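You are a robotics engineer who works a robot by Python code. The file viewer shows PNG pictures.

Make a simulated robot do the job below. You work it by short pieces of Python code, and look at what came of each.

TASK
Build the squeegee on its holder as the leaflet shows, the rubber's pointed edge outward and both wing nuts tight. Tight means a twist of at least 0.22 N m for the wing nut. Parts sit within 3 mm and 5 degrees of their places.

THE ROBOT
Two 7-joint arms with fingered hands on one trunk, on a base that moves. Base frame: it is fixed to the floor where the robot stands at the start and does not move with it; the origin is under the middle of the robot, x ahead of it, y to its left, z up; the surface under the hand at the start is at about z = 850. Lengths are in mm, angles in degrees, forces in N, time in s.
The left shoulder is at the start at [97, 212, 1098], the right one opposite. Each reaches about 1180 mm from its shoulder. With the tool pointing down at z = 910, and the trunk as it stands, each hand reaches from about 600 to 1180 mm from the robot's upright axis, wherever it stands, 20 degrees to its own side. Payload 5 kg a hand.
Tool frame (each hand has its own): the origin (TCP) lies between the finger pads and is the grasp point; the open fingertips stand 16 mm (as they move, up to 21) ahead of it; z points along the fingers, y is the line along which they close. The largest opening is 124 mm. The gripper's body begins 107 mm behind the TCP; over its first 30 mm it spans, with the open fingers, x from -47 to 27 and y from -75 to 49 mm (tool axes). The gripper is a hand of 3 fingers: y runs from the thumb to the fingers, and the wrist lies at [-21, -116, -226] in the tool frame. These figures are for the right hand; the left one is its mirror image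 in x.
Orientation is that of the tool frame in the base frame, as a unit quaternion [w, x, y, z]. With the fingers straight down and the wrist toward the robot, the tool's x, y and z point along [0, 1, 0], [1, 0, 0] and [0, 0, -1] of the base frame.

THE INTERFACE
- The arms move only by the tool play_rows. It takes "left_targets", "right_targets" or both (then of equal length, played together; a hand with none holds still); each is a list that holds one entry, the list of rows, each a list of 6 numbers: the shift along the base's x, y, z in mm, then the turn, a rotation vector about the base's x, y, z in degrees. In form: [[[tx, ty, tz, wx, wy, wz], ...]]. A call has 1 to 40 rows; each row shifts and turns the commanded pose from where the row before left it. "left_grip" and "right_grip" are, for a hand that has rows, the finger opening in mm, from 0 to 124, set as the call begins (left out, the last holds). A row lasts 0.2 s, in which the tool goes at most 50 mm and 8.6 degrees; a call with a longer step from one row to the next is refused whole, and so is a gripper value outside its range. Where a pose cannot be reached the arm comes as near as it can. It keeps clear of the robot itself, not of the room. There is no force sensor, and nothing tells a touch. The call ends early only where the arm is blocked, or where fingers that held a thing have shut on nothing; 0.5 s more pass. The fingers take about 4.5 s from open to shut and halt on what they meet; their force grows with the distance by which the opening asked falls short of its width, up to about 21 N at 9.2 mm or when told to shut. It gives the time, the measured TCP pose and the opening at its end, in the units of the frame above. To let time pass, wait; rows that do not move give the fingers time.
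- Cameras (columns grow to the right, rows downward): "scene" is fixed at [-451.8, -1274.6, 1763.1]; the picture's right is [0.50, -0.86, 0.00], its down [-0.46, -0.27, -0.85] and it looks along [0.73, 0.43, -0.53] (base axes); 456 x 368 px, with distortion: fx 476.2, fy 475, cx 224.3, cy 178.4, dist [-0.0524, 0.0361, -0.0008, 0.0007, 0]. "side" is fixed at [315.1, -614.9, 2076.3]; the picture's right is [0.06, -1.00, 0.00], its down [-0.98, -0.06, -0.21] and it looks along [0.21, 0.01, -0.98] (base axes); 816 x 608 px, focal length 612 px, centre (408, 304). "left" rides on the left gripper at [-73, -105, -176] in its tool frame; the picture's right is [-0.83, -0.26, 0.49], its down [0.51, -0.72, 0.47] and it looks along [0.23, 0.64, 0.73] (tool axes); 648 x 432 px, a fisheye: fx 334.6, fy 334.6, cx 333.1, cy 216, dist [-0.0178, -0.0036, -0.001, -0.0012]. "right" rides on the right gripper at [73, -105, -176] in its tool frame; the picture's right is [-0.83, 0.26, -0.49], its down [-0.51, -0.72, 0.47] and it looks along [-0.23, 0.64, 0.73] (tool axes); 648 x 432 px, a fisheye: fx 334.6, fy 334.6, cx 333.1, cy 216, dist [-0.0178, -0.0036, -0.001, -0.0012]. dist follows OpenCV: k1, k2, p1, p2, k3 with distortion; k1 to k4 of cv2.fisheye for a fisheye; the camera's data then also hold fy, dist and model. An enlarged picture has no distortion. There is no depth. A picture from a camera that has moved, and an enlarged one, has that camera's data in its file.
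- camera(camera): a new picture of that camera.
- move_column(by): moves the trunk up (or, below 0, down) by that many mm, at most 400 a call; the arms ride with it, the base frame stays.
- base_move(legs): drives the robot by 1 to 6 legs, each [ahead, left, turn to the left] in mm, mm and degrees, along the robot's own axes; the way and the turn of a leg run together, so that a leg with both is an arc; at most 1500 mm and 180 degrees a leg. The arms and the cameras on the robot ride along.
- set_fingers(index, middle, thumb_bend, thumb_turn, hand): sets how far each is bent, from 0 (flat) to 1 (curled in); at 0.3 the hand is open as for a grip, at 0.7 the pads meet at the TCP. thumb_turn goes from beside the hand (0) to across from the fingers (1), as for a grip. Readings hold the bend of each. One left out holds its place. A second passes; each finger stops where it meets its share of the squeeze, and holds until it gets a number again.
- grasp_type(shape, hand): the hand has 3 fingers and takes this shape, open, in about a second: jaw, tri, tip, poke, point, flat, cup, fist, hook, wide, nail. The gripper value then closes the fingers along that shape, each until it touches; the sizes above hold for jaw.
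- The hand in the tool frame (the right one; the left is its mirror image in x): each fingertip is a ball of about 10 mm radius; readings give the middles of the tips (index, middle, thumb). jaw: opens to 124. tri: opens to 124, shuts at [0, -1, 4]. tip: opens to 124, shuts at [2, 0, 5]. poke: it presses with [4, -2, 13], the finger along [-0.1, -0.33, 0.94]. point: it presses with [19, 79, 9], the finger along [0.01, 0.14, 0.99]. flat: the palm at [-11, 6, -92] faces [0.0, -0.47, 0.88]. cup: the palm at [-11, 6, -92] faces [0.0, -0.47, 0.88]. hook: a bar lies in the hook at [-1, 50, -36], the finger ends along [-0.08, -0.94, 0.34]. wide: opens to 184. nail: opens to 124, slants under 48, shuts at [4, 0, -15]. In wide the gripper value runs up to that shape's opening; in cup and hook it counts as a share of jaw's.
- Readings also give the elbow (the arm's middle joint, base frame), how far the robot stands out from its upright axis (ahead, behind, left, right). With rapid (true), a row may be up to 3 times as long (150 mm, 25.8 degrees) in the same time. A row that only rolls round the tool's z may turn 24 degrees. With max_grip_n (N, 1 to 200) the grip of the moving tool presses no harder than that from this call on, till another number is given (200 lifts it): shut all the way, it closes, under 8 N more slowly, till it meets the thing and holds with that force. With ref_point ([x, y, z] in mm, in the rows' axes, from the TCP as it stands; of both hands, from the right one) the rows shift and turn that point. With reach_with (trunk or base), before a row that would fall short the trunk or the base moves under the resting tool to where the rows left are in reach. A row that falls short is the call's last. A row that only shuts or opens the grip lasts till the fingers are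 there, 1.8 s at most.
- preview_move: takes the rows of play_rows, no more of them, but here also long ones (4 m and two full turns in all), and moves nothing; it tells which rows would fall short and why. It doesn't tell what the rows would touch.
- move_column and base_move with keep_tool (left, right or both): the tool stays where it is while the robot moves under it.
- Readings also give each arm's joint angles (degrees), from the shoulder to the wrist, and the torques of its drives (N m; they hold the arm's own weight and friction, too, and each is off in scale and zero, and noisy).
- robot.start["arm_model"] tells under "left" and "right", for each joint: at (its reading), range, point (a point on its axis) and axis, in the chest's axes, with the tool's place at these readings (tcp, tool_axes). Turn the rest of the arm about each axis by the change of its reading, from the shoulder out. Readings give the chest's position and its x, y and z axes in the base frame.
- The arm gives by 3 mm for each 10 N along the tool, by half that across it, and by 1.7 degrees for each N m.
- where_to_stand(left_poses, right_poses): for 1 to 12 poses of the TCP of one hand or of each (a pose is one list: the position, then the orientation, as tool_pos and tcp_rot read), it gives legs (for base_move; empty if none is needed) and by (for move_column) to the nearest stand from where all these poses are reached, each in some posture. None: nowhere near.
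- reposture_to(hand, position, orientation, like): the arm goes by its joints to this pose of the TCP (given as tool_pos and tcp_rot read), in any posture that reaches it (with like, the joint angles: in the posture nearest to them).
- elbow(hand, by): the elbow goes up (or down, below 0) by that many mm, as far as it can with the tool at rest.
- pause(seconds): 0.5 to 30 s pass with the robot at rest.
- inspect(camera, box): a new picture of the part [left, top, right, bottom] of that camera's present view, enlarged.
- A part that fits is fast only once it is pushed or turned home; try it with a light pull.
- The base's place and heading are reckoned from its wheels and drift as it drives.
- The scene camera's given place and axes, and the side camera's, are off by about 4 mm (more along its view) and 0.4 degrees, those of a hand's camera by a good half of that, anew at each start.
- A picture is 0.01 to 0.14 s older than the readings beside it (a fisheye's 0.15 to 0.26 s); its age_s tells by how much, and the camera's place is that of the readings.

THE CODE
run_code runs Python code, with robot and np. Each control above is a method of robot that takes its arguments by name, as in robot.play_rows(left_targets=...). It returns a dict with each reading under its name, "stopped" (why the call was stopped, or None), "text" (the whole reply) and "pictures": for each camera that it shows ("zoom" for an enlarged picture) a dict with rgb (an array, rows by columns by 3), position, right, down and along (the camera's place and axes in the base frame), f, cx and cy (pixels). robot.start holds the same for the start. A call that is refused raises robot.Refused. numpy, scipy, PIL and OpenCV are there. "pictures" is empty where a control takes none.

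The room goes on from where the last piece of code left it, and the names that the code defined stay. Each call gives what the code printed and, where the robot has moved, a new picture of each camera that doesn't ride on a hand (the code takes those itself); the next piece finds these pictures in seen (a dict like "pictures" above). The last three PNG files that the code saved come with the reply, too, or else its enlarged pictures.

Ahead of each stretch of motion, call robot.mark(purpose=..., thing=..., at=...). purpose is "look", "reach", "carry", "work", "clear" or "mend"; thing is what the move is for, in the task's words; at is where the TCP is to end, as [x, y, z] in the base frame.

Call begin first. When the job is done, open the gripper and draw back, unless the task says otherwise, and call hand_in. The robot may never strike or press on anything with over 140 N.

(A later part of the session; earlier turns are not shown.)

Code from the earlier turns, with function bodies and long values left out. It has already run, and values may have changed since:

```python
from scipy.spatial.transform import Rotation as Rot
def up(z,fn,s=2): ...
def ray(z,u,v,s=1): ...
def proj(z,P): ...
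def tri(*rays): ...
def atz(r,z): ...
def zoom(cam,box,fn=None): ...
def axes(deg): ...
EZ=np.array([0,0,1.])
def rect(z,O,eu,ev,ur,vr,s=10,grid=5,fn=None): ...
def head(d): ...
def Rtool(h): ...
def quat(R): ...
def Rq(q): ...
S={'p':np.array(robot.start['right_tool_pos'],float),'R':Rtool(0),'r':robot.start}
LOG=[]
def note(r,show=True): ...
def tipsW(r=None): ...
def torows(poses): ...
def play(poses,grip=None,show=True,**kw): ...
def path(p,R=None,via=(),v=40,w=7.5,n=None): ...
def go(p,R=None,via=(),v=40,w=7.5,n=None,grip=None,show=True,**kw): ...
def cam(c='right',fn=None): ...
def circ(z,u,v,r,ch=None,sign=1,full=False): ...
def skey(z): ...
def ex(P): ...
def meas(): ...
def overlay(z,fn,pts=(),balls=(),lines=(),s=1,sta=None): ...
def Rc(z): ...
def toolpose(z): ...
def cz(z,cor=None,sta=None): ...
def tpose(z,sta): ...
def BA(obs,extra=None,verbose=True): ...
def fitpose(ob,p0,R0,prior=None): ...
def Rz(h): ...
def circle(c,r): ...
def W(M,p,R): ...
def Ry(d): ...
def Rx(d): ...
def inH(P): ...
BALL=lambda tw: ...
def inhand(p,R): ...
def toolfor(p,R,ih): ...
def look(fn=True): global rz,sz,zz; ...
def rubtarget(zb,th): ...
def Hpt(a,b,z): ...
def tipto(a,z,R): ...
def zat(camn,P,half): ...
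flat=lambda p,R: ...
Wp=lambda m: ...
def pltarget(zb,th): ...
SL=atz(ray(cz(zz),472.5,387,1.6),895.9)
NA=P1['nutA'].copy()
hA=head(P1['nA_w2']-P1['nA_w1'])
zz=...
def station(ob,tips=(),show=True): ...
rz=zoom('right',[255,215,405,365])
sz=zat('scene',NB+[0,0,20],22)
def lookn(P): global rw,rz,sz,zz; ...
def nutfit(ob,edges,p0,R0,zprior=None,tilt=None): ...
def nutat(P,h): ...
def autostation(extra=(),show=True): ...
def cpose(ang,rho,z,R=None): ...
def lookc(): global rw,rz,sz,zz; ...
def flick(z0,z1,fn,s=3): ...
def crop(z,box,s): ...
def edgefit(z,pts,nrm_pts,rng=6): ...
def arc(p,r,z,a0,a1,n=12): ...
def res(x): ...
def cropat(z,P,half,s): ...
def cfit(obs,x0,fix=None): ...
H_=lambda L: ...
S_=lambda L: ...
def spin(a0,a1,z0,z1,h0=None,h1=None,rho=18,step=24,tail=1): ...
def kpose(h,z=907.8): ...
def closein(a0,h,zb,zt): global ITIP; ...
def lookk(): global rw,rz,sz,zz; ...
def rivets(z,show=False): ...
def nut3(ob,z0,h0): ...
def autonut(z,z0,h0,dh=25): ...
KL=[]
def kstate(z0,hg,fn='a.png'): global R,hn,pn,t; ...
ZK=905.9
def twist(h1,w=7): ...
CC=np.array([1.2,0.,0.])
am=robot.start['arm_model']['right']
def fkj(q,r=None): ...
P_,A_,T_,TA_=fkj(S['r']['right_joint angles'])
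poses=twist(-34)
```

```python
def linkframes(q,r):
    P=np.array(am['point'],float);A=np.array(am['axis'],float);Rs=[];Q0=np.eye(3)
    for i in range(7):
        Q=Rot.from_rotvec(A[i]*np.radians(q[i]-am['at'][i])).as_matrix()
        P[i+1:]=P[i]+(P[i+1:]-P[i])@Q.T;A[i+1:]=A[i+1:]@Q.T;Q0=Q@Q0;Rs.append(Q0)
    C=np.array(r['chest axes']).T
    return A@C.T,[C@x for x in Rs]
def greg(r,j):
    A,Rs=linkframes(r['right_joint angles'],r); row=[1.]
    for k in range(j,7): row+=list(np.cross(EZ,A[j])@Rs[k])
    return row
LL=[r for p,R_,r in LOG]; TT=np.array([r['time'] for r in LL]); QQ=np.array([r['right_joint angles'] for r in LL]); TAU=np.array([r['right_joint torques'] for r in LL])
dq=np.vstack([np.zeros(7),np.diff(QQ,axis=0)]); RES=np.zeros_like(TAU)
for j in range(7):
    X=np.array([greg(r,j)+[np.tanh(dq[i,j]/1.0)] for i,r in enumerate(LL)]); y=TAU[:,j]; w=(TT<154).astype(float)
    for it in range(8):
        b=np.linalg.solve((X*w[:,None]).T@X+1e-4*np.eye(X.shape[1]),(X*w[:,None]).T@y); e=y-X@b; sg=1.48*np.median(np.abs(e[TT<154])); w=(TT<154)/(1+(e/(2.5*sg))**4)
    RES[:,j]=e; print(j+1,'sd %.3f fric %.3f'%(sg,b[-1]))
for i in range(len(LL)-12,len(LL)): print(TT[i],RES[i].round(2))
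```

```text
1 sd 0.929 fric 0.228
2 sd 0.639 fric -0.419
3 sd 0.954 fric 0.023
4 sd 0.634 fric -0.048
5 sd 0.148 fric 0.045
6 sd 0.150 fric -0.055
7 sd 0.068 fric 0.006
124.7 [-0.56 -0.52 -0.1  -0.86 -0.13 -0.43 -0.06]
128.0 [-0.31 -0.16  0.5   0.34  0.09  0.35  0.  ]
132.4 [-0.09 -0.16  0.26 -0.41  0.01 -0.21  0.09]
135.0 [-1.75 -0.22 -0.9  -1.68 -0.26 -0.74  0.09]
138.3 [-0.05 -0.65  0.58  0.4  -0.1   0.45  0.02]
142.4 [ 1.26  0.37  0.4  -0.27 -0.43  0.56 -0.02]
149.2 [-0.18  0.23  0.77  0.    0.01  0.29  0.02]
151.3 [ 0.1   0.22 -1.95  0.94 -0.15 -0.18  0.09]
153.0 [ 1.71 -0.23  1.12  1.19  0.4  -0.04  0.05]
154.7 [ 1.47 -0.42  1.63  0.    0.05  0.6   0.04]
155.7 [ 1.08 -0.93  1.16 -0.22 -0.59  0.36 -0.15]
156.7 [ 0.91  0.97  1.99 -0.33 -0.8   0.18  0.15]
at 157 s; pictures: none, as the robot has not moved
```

```python
BB=[];SG=[]
for j in range(7):
    X=np.array([greg(r,j) for i,r in enumerate(LL)]); y=TAU[:,j]; ok=(TT<133); w=ok.astype(float)
    for it in range(8):
        b=np.linalg.solve((X*w[:,None]).T@X+1e-4*np.eye(X.shape[1]),(X*w[:,None]).T@y); e=y-X@b; sg=1.48*np.median(np.abs(e[ok])); w=ok/(1+(e/(2.5*sg))**4)
    BB.append(b);SG.append(sg)
SG=np.array(SG); print(SG)
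def wrench(rs,show=True):
    E=np.array([[r['right_joint torques'][j]-np.dot(greg(r,j),BB[j]) for j in range(7)] for r in rs]); e=E.mean(0); n=len(rs)
    P_,A_,T_,TA_=fkj(np.mean([r['right_joint angles'] for r in rs],0),rs[-1]); C=T_+TA_@np.array([0,0,4.5])
    J=np.hstack([np.cross(A_,(C-P_)/1000),-A_[:,2:3]]); sg=np.sqrt(SG**2/n+(np.array([.5,.5,.5,.5,.3,.3,.12])*SG)**2)
    M=np.linalg.inv((J/sg[:,None]).T@(J/sg[:,None])); x=M@(J/sg[:,None]).T@(e/sg)
    if show: print('res',e.round(2),'sd',E.std(0).round(2),'\nF world',x[:3].round(1),'tool',(TA_.T@x[:3]).round(1),'cw torque %.3f +- %.3f'%(x[3],np.sqrt(M[3,3])))
    return x
print(robot.camera(camera='side').keys())
rs=[S['r']]+[robot.pause(seconds=0.5) for i in range(2)]
for r in rs: print(r['time'],r['right_joint torques'],r['right_fingertips'],r['right_finger_gap'])
wrench(rs)
```

```text
[0.87 0.81 0.96 0.68 0.16 0.13 0.07]
dict_keys(['stopped', 'text', 'taken', 'pictures'])
156.7 [1.76, 20.68, 20.0, 3.4, -1.54, 1.3, 0.42] [[4.0, 17.1, 5.7], [-11.8, -4.0, -66.1], [-5.7, -13.8, 3.7]] 9.2
157.2 [0.29, 21.6, 19.18, 3.24, -1.57, 1.36, 0.51] [[4.0, 17.1, 5.7], [-11.8, -4.0, -66.1], [-5.0, -14.8, 5.3]] 9.2
157.7 [0.91, 20.96, 20.19, 2.73, -1.63, 1.23, 0.57] [[4.0, 17.1, 5.7], [-11.8, -4.0, -66.1], [-4.7, -14.1, 4.7]] 9.2
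res [ 0.51  1.03  1.78 -0.61 -0.88  0.23  0.24] sd [0.62 0.38 0.44 0.28 0.04 0.05 0.06] 
F world [ 1.1 -2.4  2.4] tool [-1.4  2.3 -2.4] cw torque 0.296 +- 0.050
at 158 s; pictures: scene, side
```

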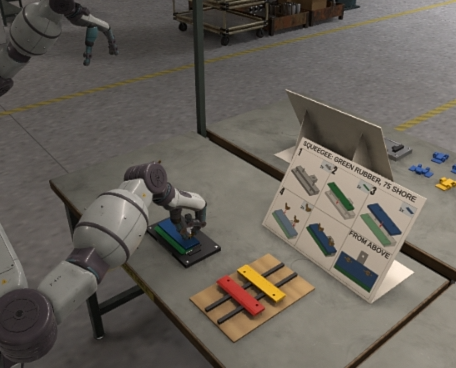

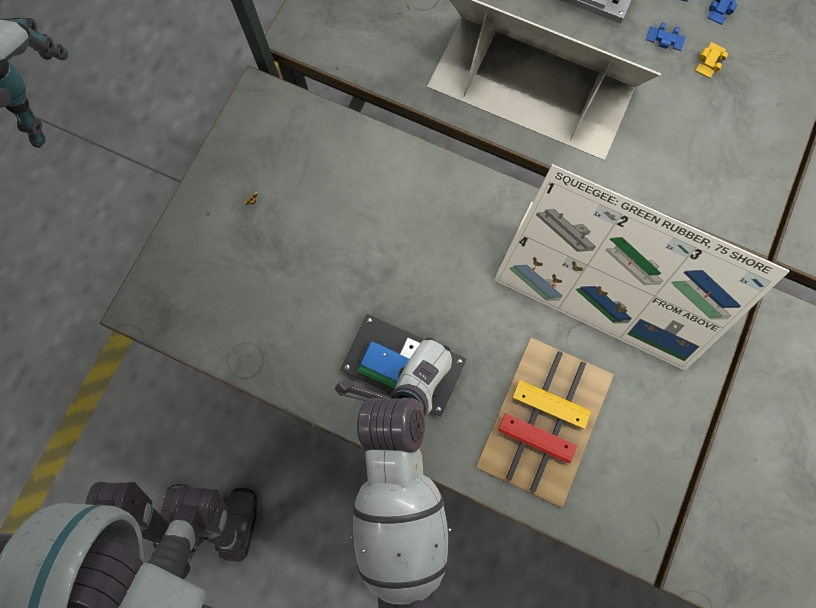

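```python
OFF=np.array([-0.1,1.4,0.1])
poses=twist(-44,w=5)
robot.mark(purpose='work',thing='wing nut on the right stud',at=[float(x) for x in poses[-1][0]])
r=play(poses)
rs2=[S['r']]+[robot.pause(seconds=0.5) for i in range(3)]
for r in rs2: print(r['time'],r['right_joint torques'],r['right_fingertips'],r['right_finger_gap'])
wrench(rs2)
lookk(); kstate(897.36,-58)
flick(KL[-2]['rz'],KL[-1]['rz'],'b.png',2); up(sz,'c.png',2)
```

```text
t 158.6 stop None pos [ 436.6 -641.1  905.7] d [-0.17  1.76 -0.1 ] head -43.84 dR [ 0.04 -0.11  0.16] gap 9.2
  tips [[4.0, 17.1, 5.7], [-11.8, -4.0, -66.1], [-6.3, -14.5, 4.0]] bend [0.65, 0.98, 0.69, 1.0]
  q [-21.5, 57.1, 56.7, 130.2, 44.8, -81.1, 54.3] tau [1.23, 20.66, 19.55, 2.28, -2.04, 0.54, 0.34] chest [62.3, 0.2, 1212.8] elbow [-93.3, -630.0, 1039.3]
158.6 [1.23, 20.66, 19.55, 2.28, -2.04, 0.54, 0.34] [[4.0, 17.1, 5.7], [-11.8, -4.0, -66.1], [-6.3, -14.5, 4.0]] 9.2
159.1 [1.2, 20.44, 19.01, 2.23, -1.92, 0.63, 0.49] [[4.0, 17.1, 5.7], [-11.8, -4.0, -66.1], [-6.3, -14.5, 4.0]] 9.2
159.6 [1.45, 18.82, 18.57, 1.57, -1.79, 0.65, 0.42] [[4.0, 17.1, 5.7], [-11.8, -4.0, -66.1], [-6.3, -14.5, 4.0]] 9.2
160.1 [1.93, 20.58, 19.48, 2.68, -1.74, 0.66, 0.43] [[4.0, 17.1, 5.7], [-11.8, -4.0, -66.1], [-6.3, -14.5, 4.0]] 9.2
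res [ 0.23  0.05  1.24 -1.46 -0.99 -0.26  0.16] sd [0.29 0.76 0.4  0.4  0.12 0.05 0.05] 
F world [-0.  -3.3  1.2] tool [-2.4  2.3 -1.2] cw torque 0.274 +- 0.043
riv ['rivFR'] true-cmd [-0.1  1.4  0.1] hand -44.00 (cmd -44.00) nut [ 436.1  -642.02  897.36] wing -60.3 lead 16.3 q 24 nut in tool [-0.8  -0.02  8.54]
  tips in nut [[15.1, 9.4, 2.8], [-12.3, -9.4, 4.5]]
at 160 s; pictures: scene, side, a.png, b.png, c.png
```

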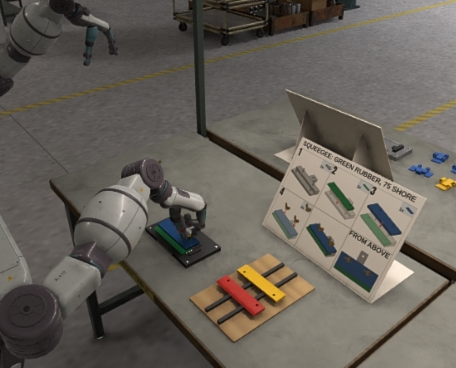

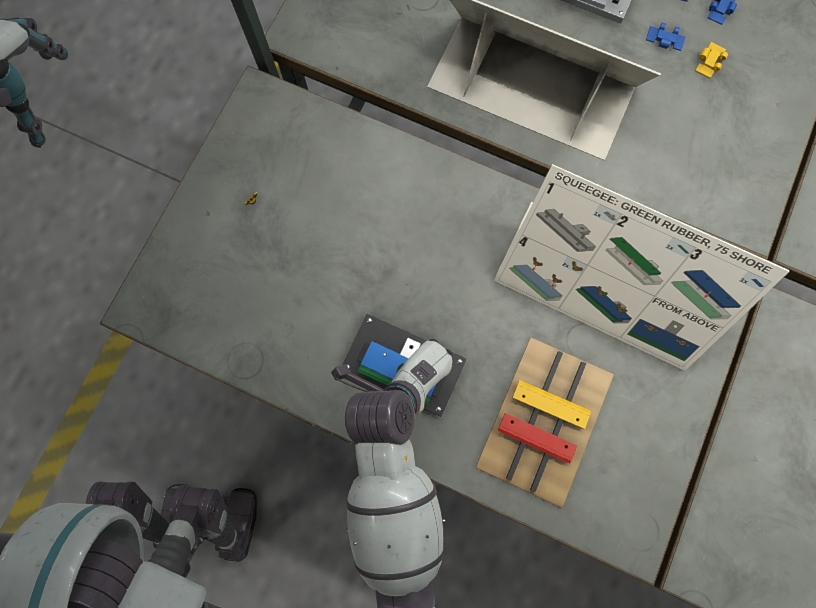

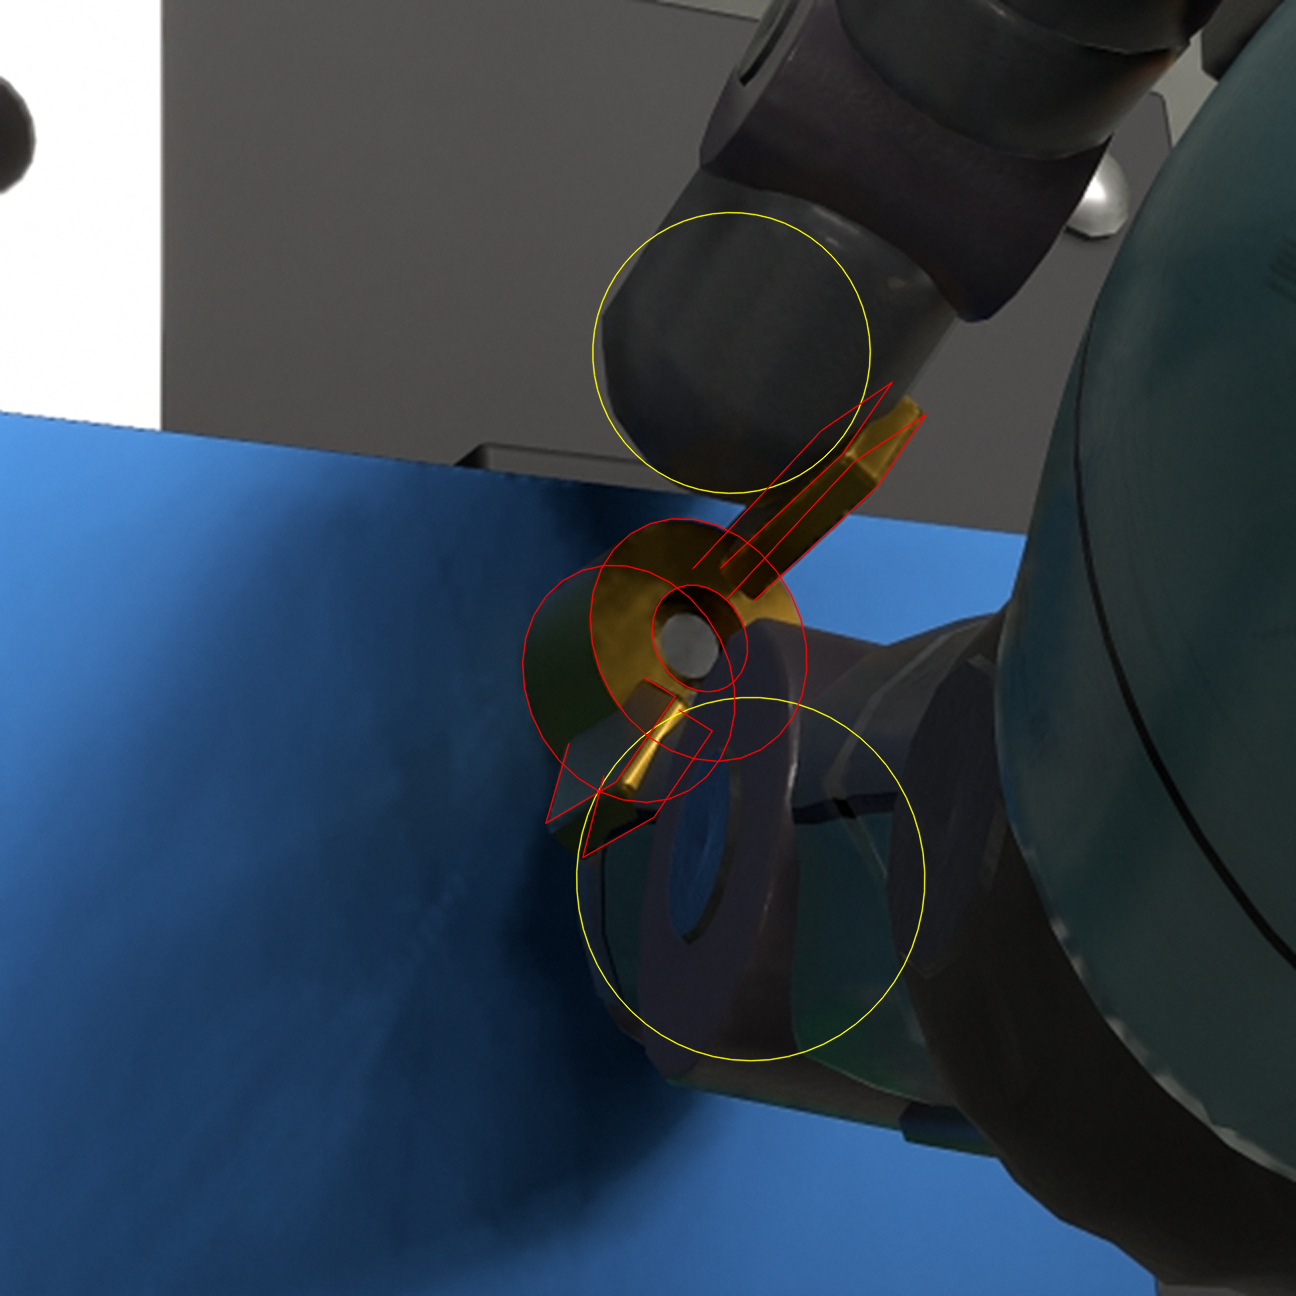

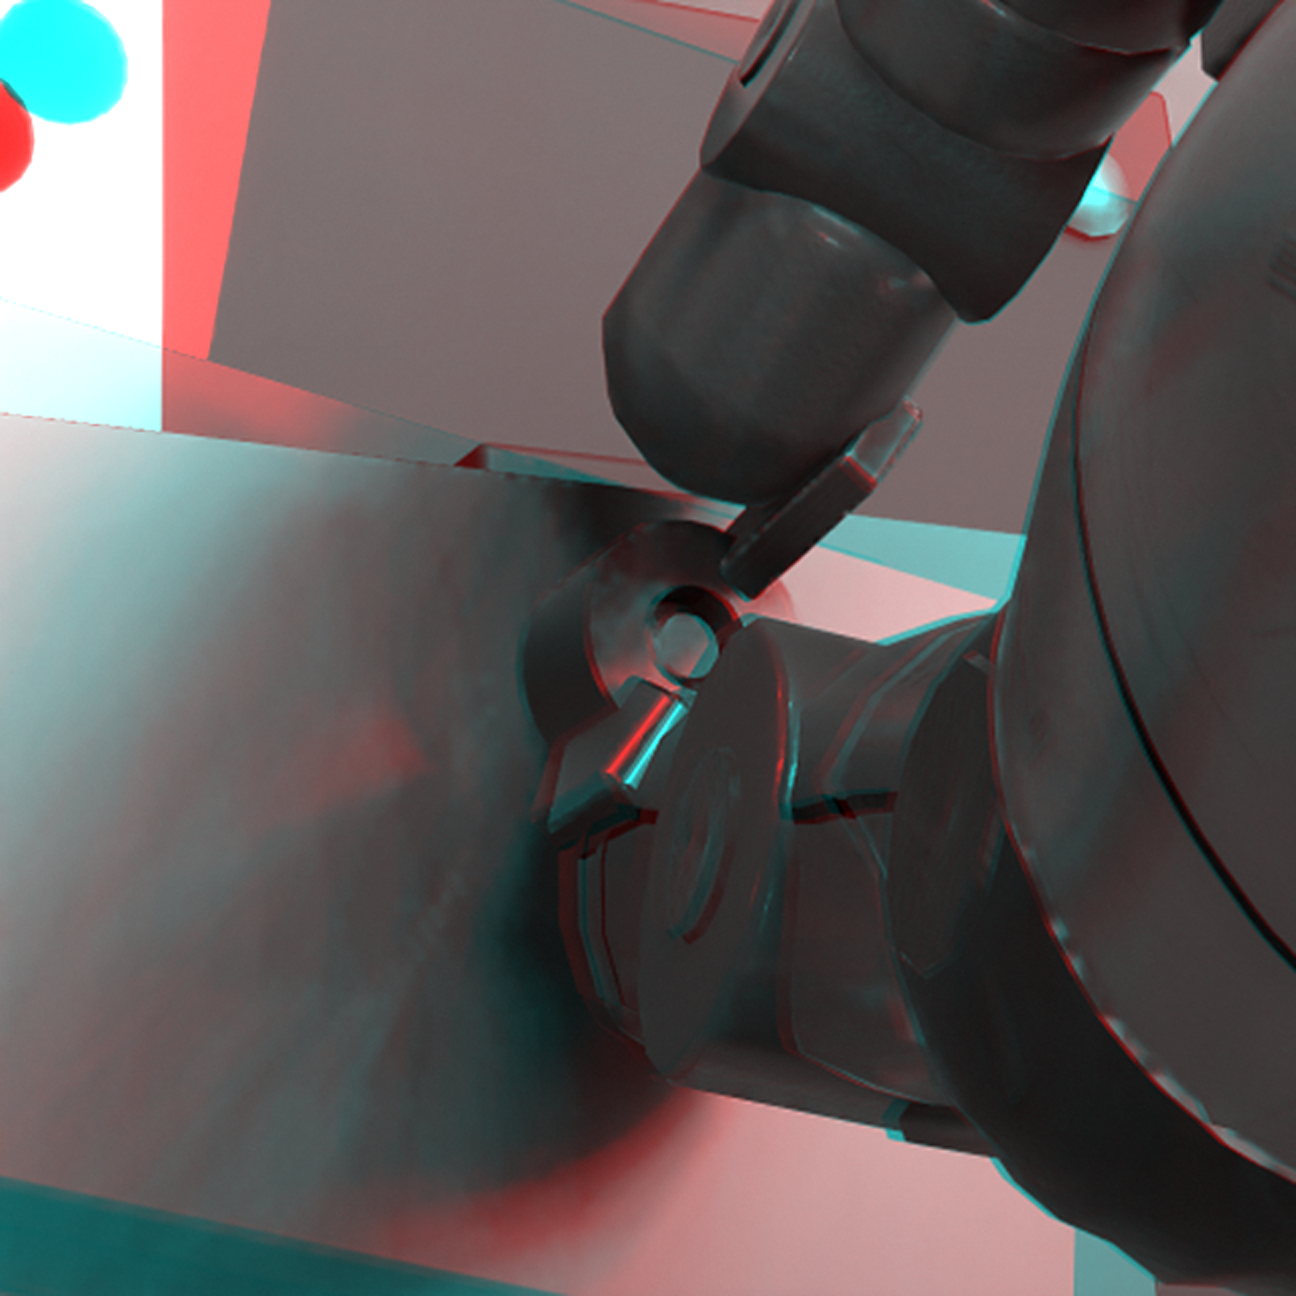

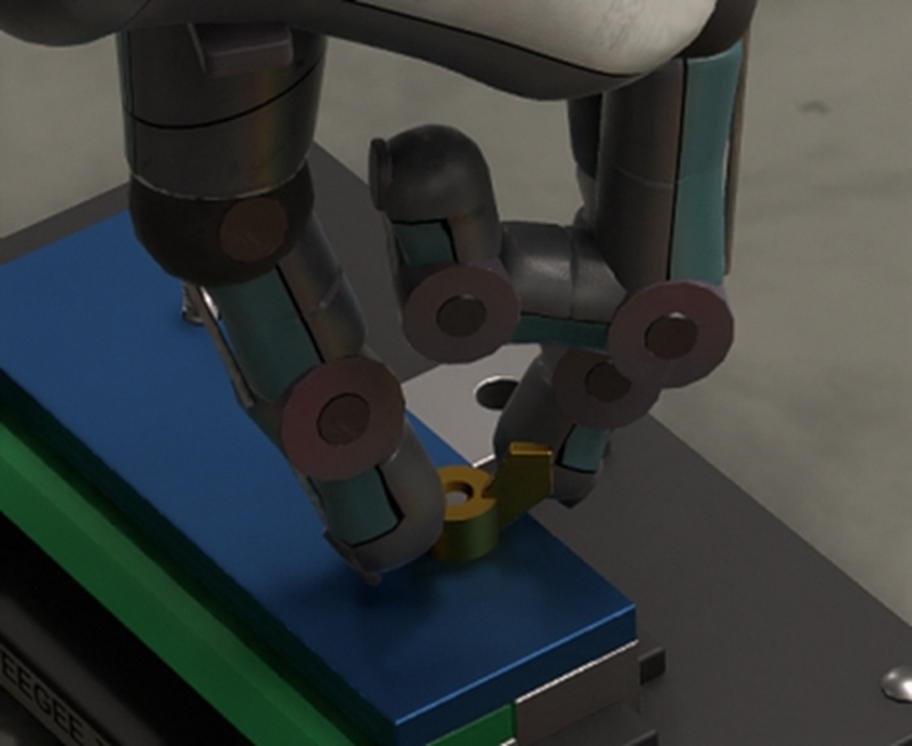

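```python
def twist(h1,w=7,dC=(0,0,0),dO=(0,0,0)):
    global CC,OFF
    h0=head(S['R'][:,1]); n=max(1,int(np.ceil(abs(h1-h0)/w))); poses=[]
    for i in range(n):
        CC=CC+np.array(dC)/n; OFF=OFF+np.array(dO)/n; poses.append(kpose(h0+(h1-h0)*(i+1)/n,ZK))
    return poses+[poses[-1]]
poses=twist(-62,w=6,dC=(-1.1,0.4,0))
robot.mark(purpose='work',thing='wing nut on the right stud',at=[float(x) for x in poses[-1][0]])
r=play(poses)
rs3=[S['r']]+[robot.pause(seconds=0.5) for i in range(2)]
wrench(rs3)
lookk(); kstate(897.33,-72)
flick(KL[-2]['rz'],KL[-1]['rz'],'b.png',2); up(sz,'c.png',2)
```

```text
t 161.4 stop None pos [ 437.3 -639.2  905.7] d [-0.02  2.49 -0.1 ] head -61.29 dR [-0.19 -0.17  0.71] gap 8.4
  tips [[4.0, 17.1, 5.7], [-12.0, -3.6, -68.3], [-9.2, -13.5, 2.7]] bend [0.65, 0.99, 0.69, 1.0]
  q [-18.2, 60.8, 51.7, 131.3, 38.9, -92.9, 73.5] tau [2.33, 22.26, 18.98, 2.24, -1.57, 0.06, 0.43] chest [62.2, 0.1, 1212.8] elbow [-61.6, -642.4, 1046.3]
res [-0.42  0.01  0.93 -0.75 -0.53 -0.34  0.28] sd [0.59 0.86 0.21 0.42 0.09 0.12 0.07] 
F world [-0.3 -1.6  0.9] tool [-1.   1.2 -0.9] cw torque 0.360 +- 0.049
riv [] true-cmd [-0.1  1.4  0.1] hand -62.00 (cmd -62.00) nut [ 435.55 -641.57  897.33] wing -72.3 lead 10.3 q 27 nut in tool [-2.08  0.34  8.57]
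  tips in nut [[15.4, 9.0, 2.9], [-12.3, -9.5, 5.9]]
at 162 s; pictures: scene, side, a.png, b.png, c.png
```

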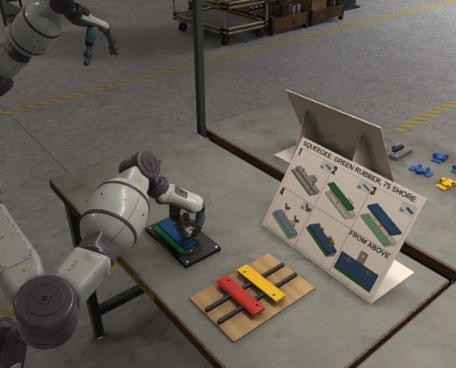

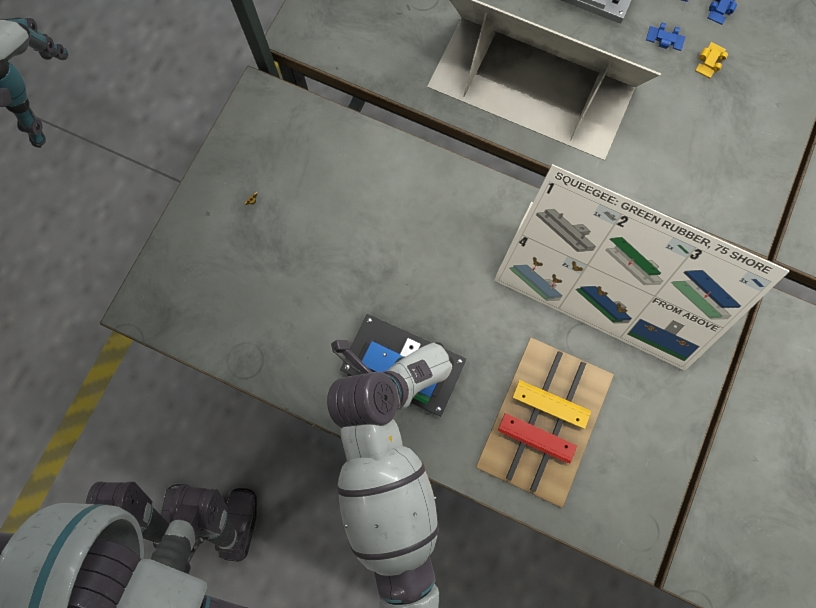

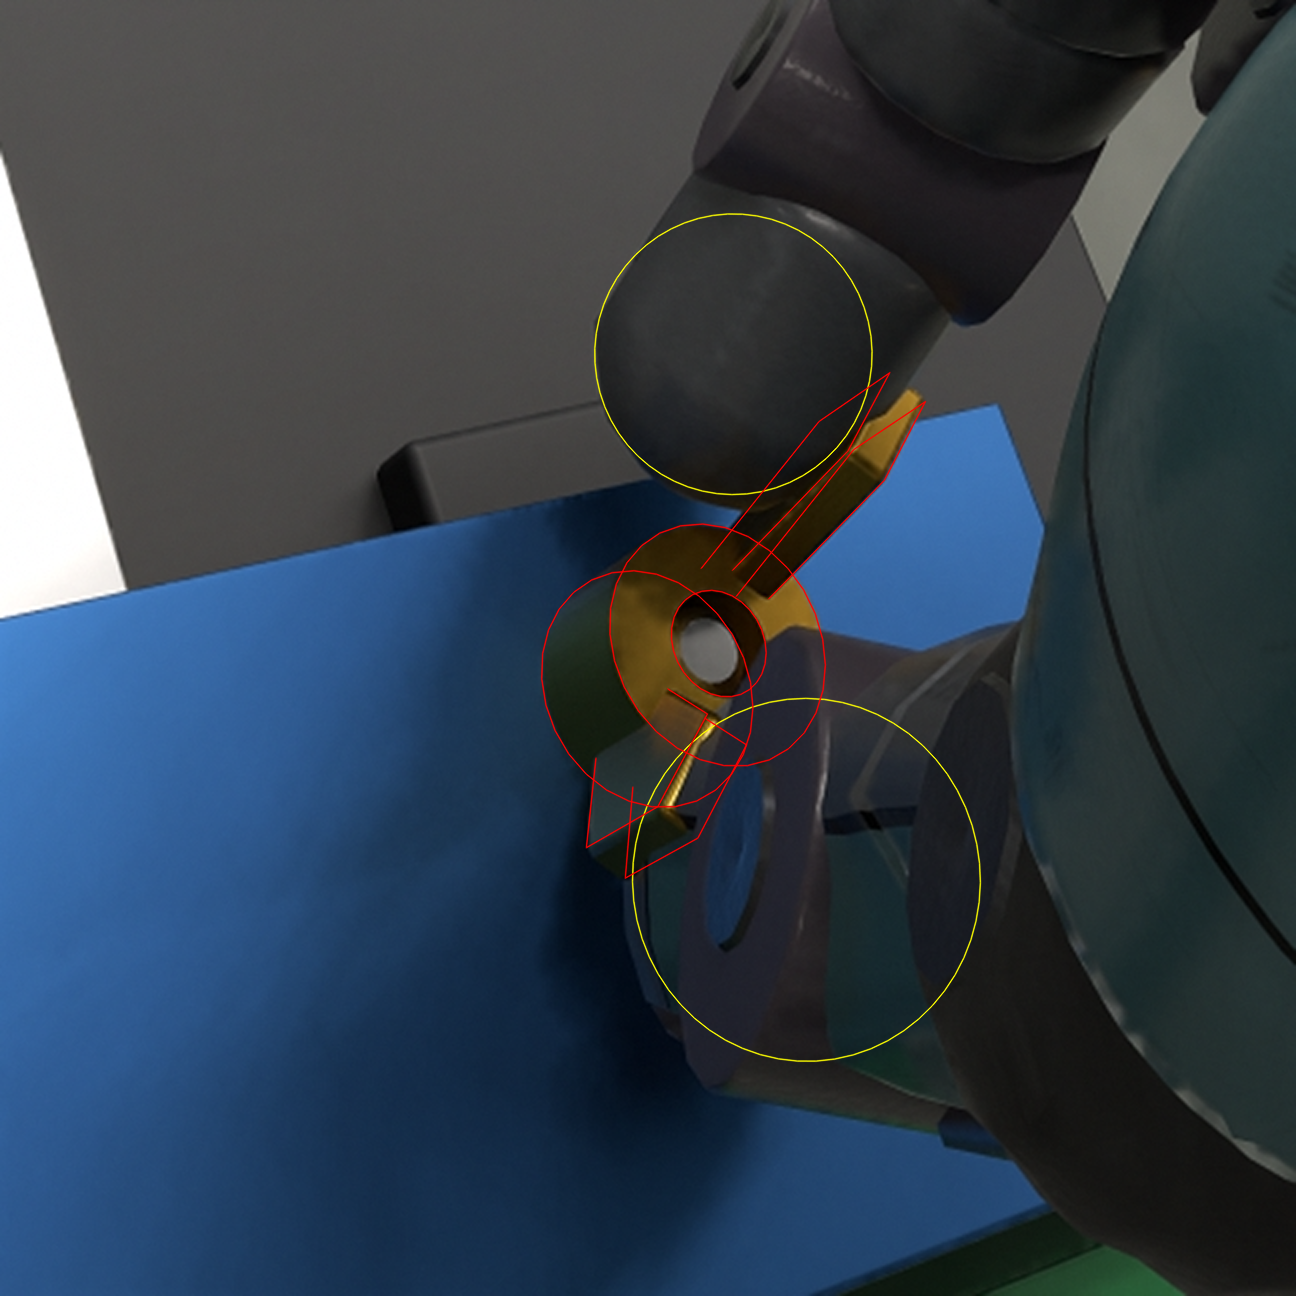

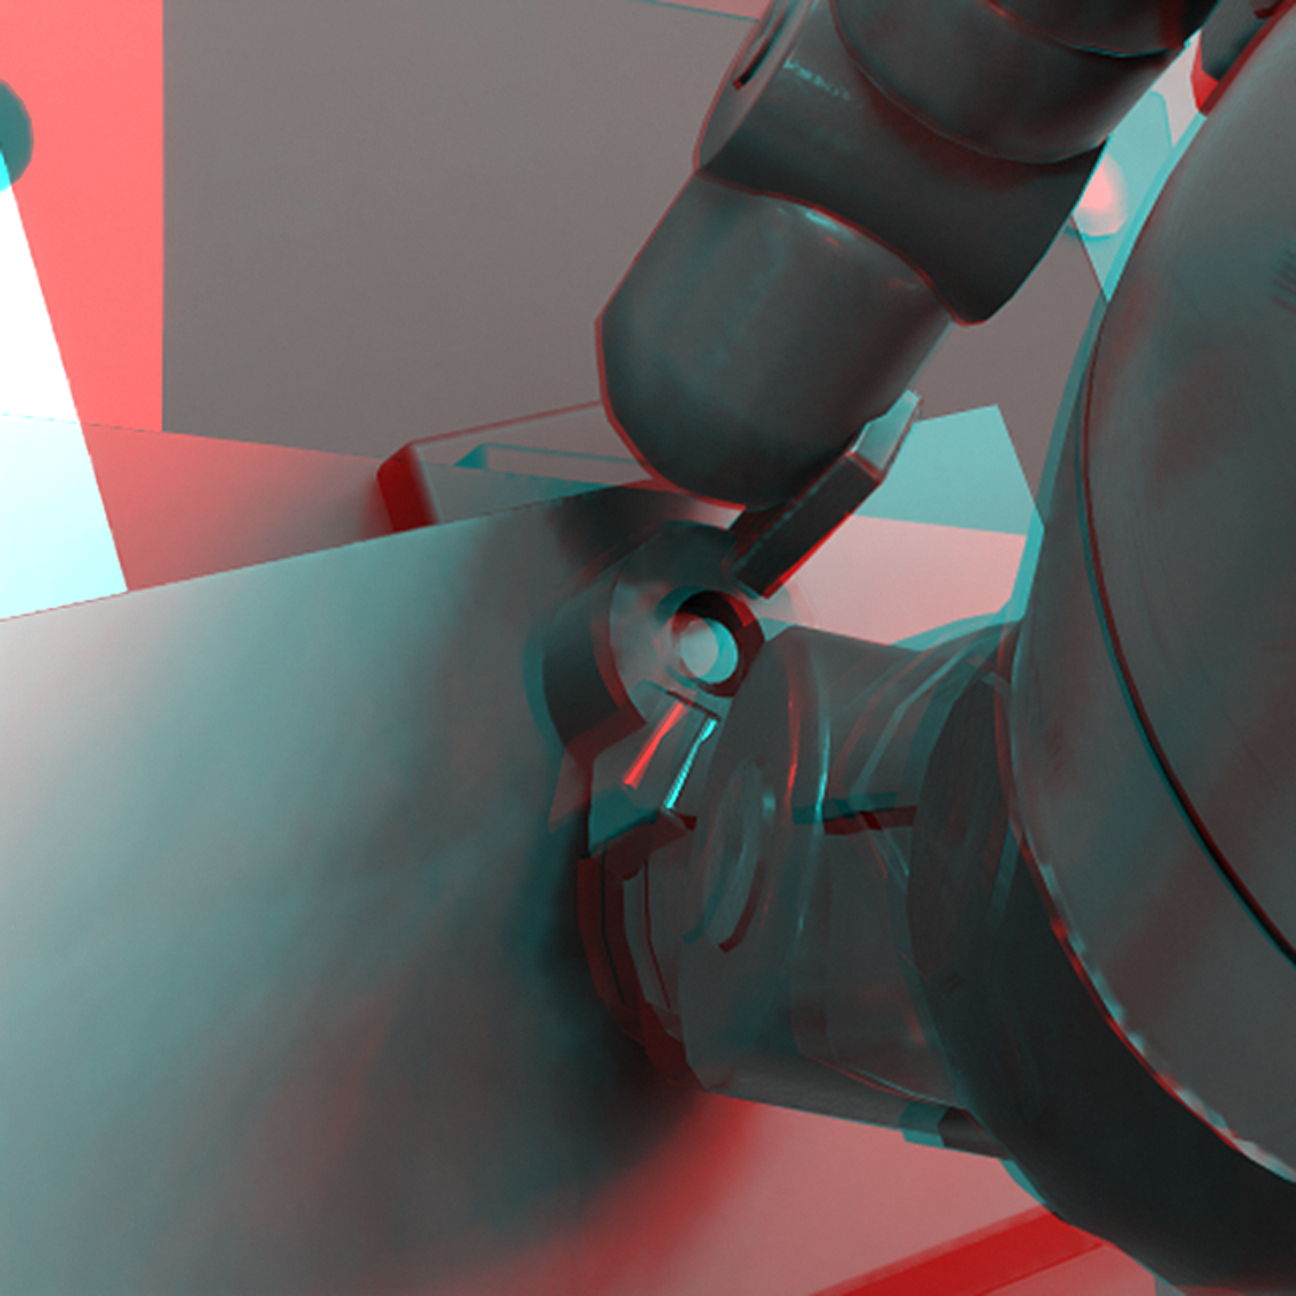

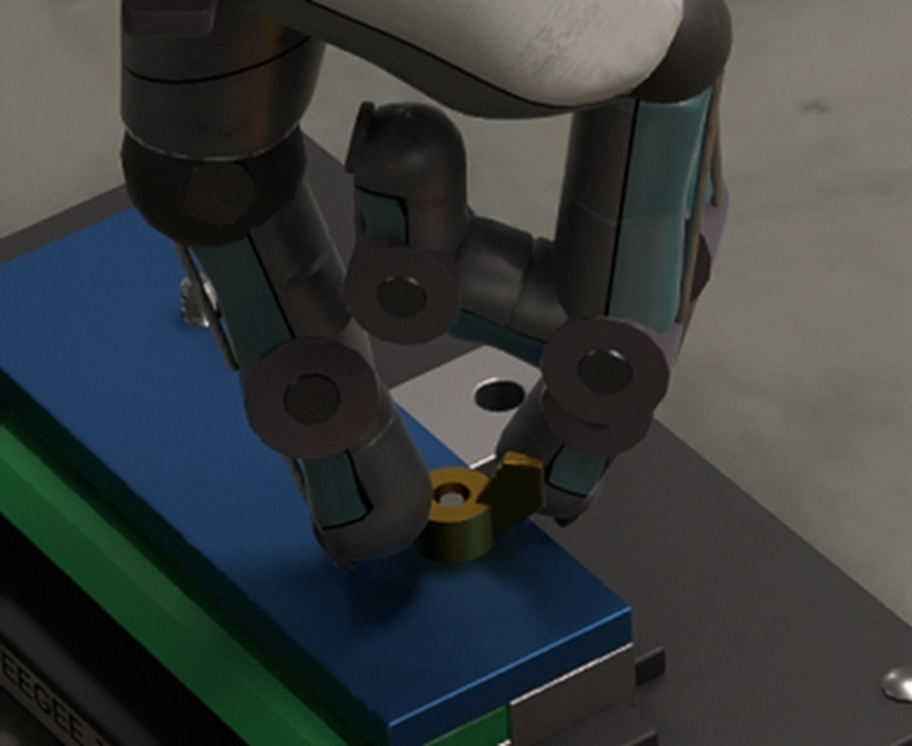

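```python
poses=twist(-72,w=5,dC=(-0.7,0.2,0))
robot.mark(purpose='work',thing='wing nut on the right stud',at=[float(x) for x in poses[-1][0]])
r=play(poses)
rs4=[S['r']]+[robot.pause(seconds=0.5) for i in range(2)]
wrench(rs4)
lookk(); kstate(897.31,-78)
flick(KL[-2]['rz'],KL[-1]['rz'],'b.png',2); up(sz,'c.png',2)
PA=NA+[0,0,5.3]-Rtool(hA)@np.array([0.5,-0.4,4.1])
pv=robot.preview_move(right_targets=[torows([(S['p']+[0,0,40],Rtool(-45)),(PA+[0,0,40],Rtool(hA)),(PA,Rtool(hA)),(PA+[0,0,60],Rtool(hA)),(SL+[0,0,30],Rtool(10)),(SL+[0,0,10],Rtool(10)),(SL+[0,0,10],Rtool(60)),(SL+[0,0,10],Rtool(-70)),(SL+[0,0,10],Rtool(-80)),(SL+[0,0,10],Rtool(-90))])]); print(pv['text'])
```

```text
t 163.2 stop None pos [ 438.3 -640.3  905.2] d [ 0.31  0.94 -0.6 ] head -71.36 dR [-0.21 -0.15  0.64] gap 9.3
  tips [[3.3, 15.9, 5.0], [-11.8, -2.9, -69.4], [-11.7, -12.8, 2.7]] bend [0.65, 1.0, 0.69, 1.0]
  q [-16.7, 63.9, 48.8, 130.8, 38.1, -99.3, 84.7] tau [3.75, 21.71, 17.91, 3.47, -1.17, 0.04, 0.57] chest [62.3, 0.1, 1213.0] elbow [-41.6, -651.9, 1056.3]
res [-0.67  0.53  0.05  0.09 -0.09 -0.19  0.29] sd [0.46 0.73 0.16 0.25 0.03 0.08 0.04] 
F world [-0.   0.3  0.5] tool [ 0.1 -0.3 -0.5] cw torque 0.358 +- 0.050
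riv ['rivBR'] true-cmd [-0.1  1.4  0.1] hand -72.00 (cmd -72.00) nut [ 434.97 -640.95  897.31] wing -77.4 lead 5.4 q 28 nut in tool [-3.11  0.15  8.59]
  tips in nut [[15.1, 7.9, 3.6], [-12.1, -9.8, 5.9]]
every row is in reach
right fingertips at the last pose, as now bent (base frame): [[470.0, -581.0, 901.0], [454.0, -562.0, 976.0], [455.0, -552.0, 904.0]]
at 164 s; pictures: scene, side, a.png, b.png, c.png
```

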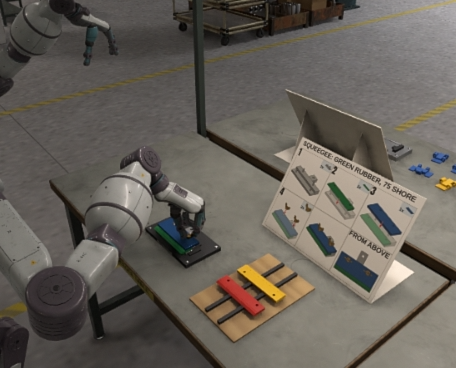

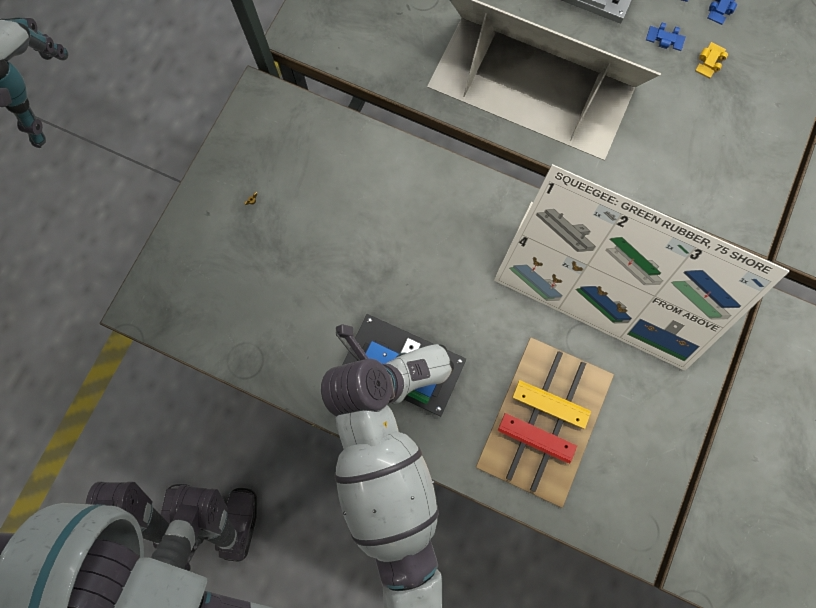

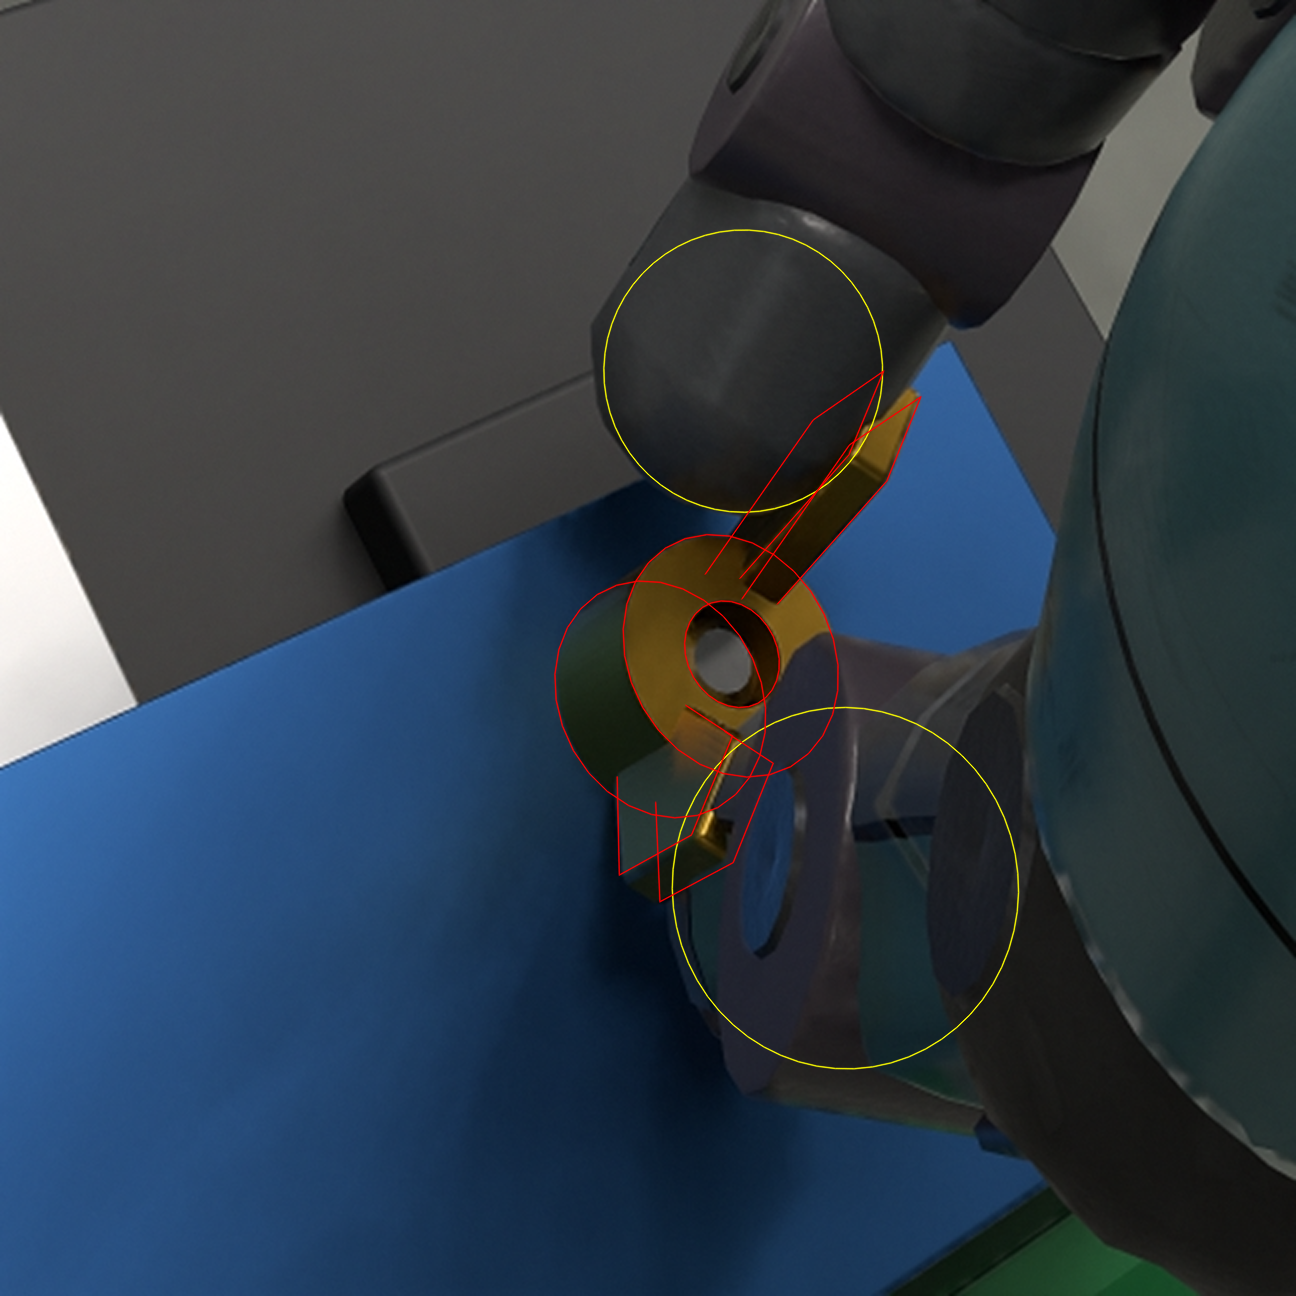

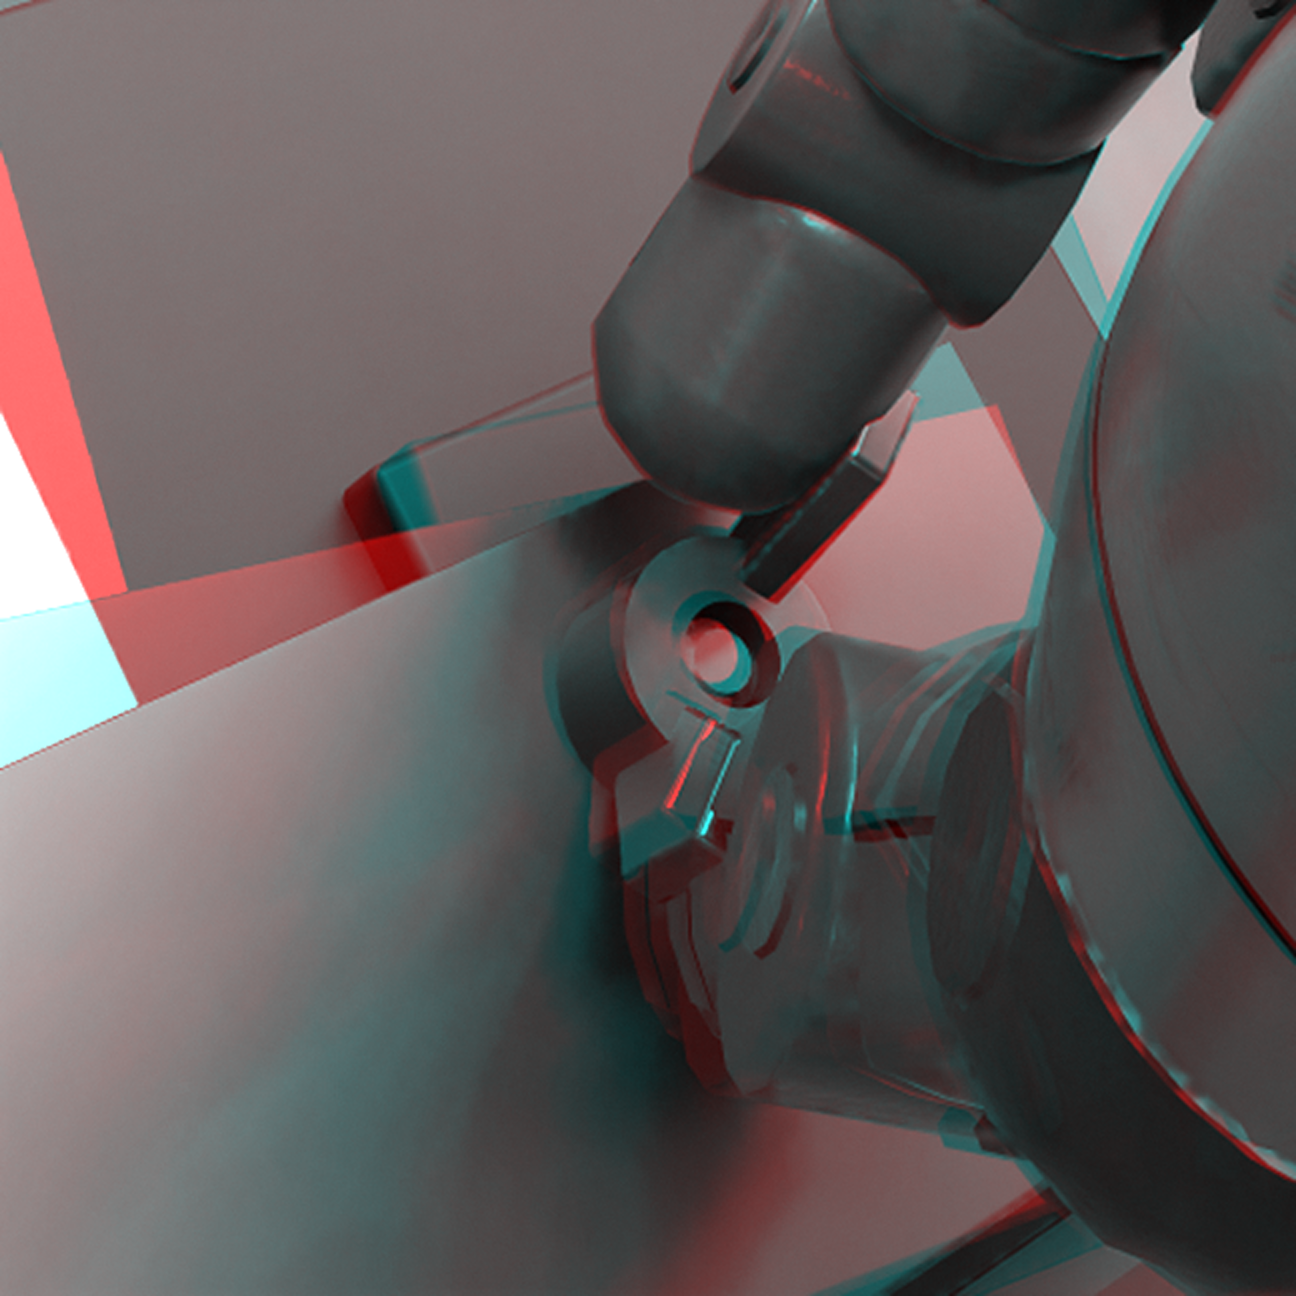

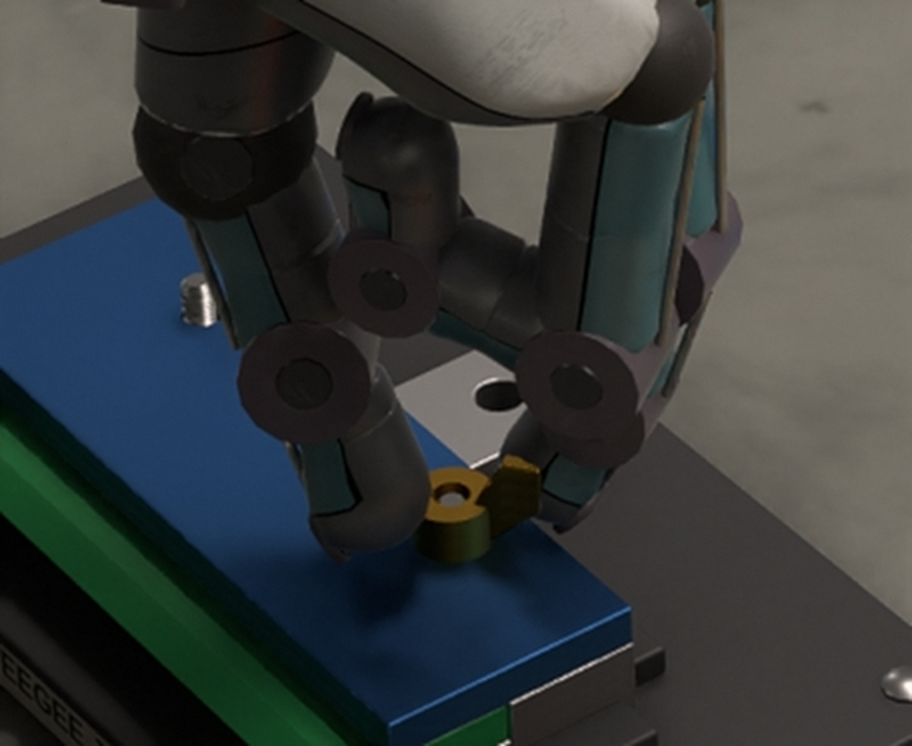

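```python
poses=twist(-46.5,w=8.5,dC=(3.0,0,0))[:-1]
p1=kpose(-42,ZK+2)
poses.append(p1)
p2=(p1[0]+[0,0,8],Rtool(hA)); p3=(p1[0]+[1,1,21],Rtool(hA)); poses+=[p2,p3]
robot.mark(purpose='clear',thing='wing nut on the right stud',at=[float(x) for x in p3[0]])
r=play(poses,grip=44,max_grip_n=200)
tgt=PA+[1.0,0,21]
robot.mark(purpose='reach',thing='second wing nut',at=[float(x) for x in PA])
poses=path(tgt,Rtool(hA),via=[S['p']+[30,30,70],tgt+[-20,-20,80]],v=45); poses.append(poses[-1])
r=play(poses)
lookn(NA)
up(rz,'a.png',2); up(sz,'b.png',3); up(zz,'c.png',2)
```

```text
t 165.7 stop None pos [ 436.8 -641.8  929.8] d [0.25 0.58 1.  ] head -40.97 dR [-0.36 -0.04 -0.26] gap 46.3
  tips [[0.9, 32.1, 5.5], [-12.9, -4.5, -57.0], [-0.5, -32.7, 3.0]] bend [0.55, 0.93, 0.55, 1.0]
  q [-20.9, 57.2, 59.8, 130.5, 48.0, -82.3, 50.2] tau [1.65, 21.27, 17.25, 3.22, -1.01, 0.85, 0.3] chest [62.3, 0.1, 1213.3] elbow [-89.4, -631.8, 1041.4]
t 169.2 stop None pos [ 784.  -261.7  888.8] d [ 2.37  1.07 -0.29] head -41.07 dR [-0.3   0.11 -0.36] gap 45.9
  tips [[0.9, 32.1, 5.5], [-12.9, -4.5, -57.0], [-0.5, -32.7, 3.0]] bend [0.55, 0.93, 0.55, 1.0]
  q [-39.6, 137.9, 51.2, 106.3, 60.2, -73.2, 112.9] tau [36.96, 6.67, 19.17, -2.78, -1.21, -0.3, 0.16] chest [62.1, -0.1, 1213.0] elbow [440.1, -513.1, 1312.3]
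at 169 s; pictures: scene, side, a.png, b.png, c.png
```

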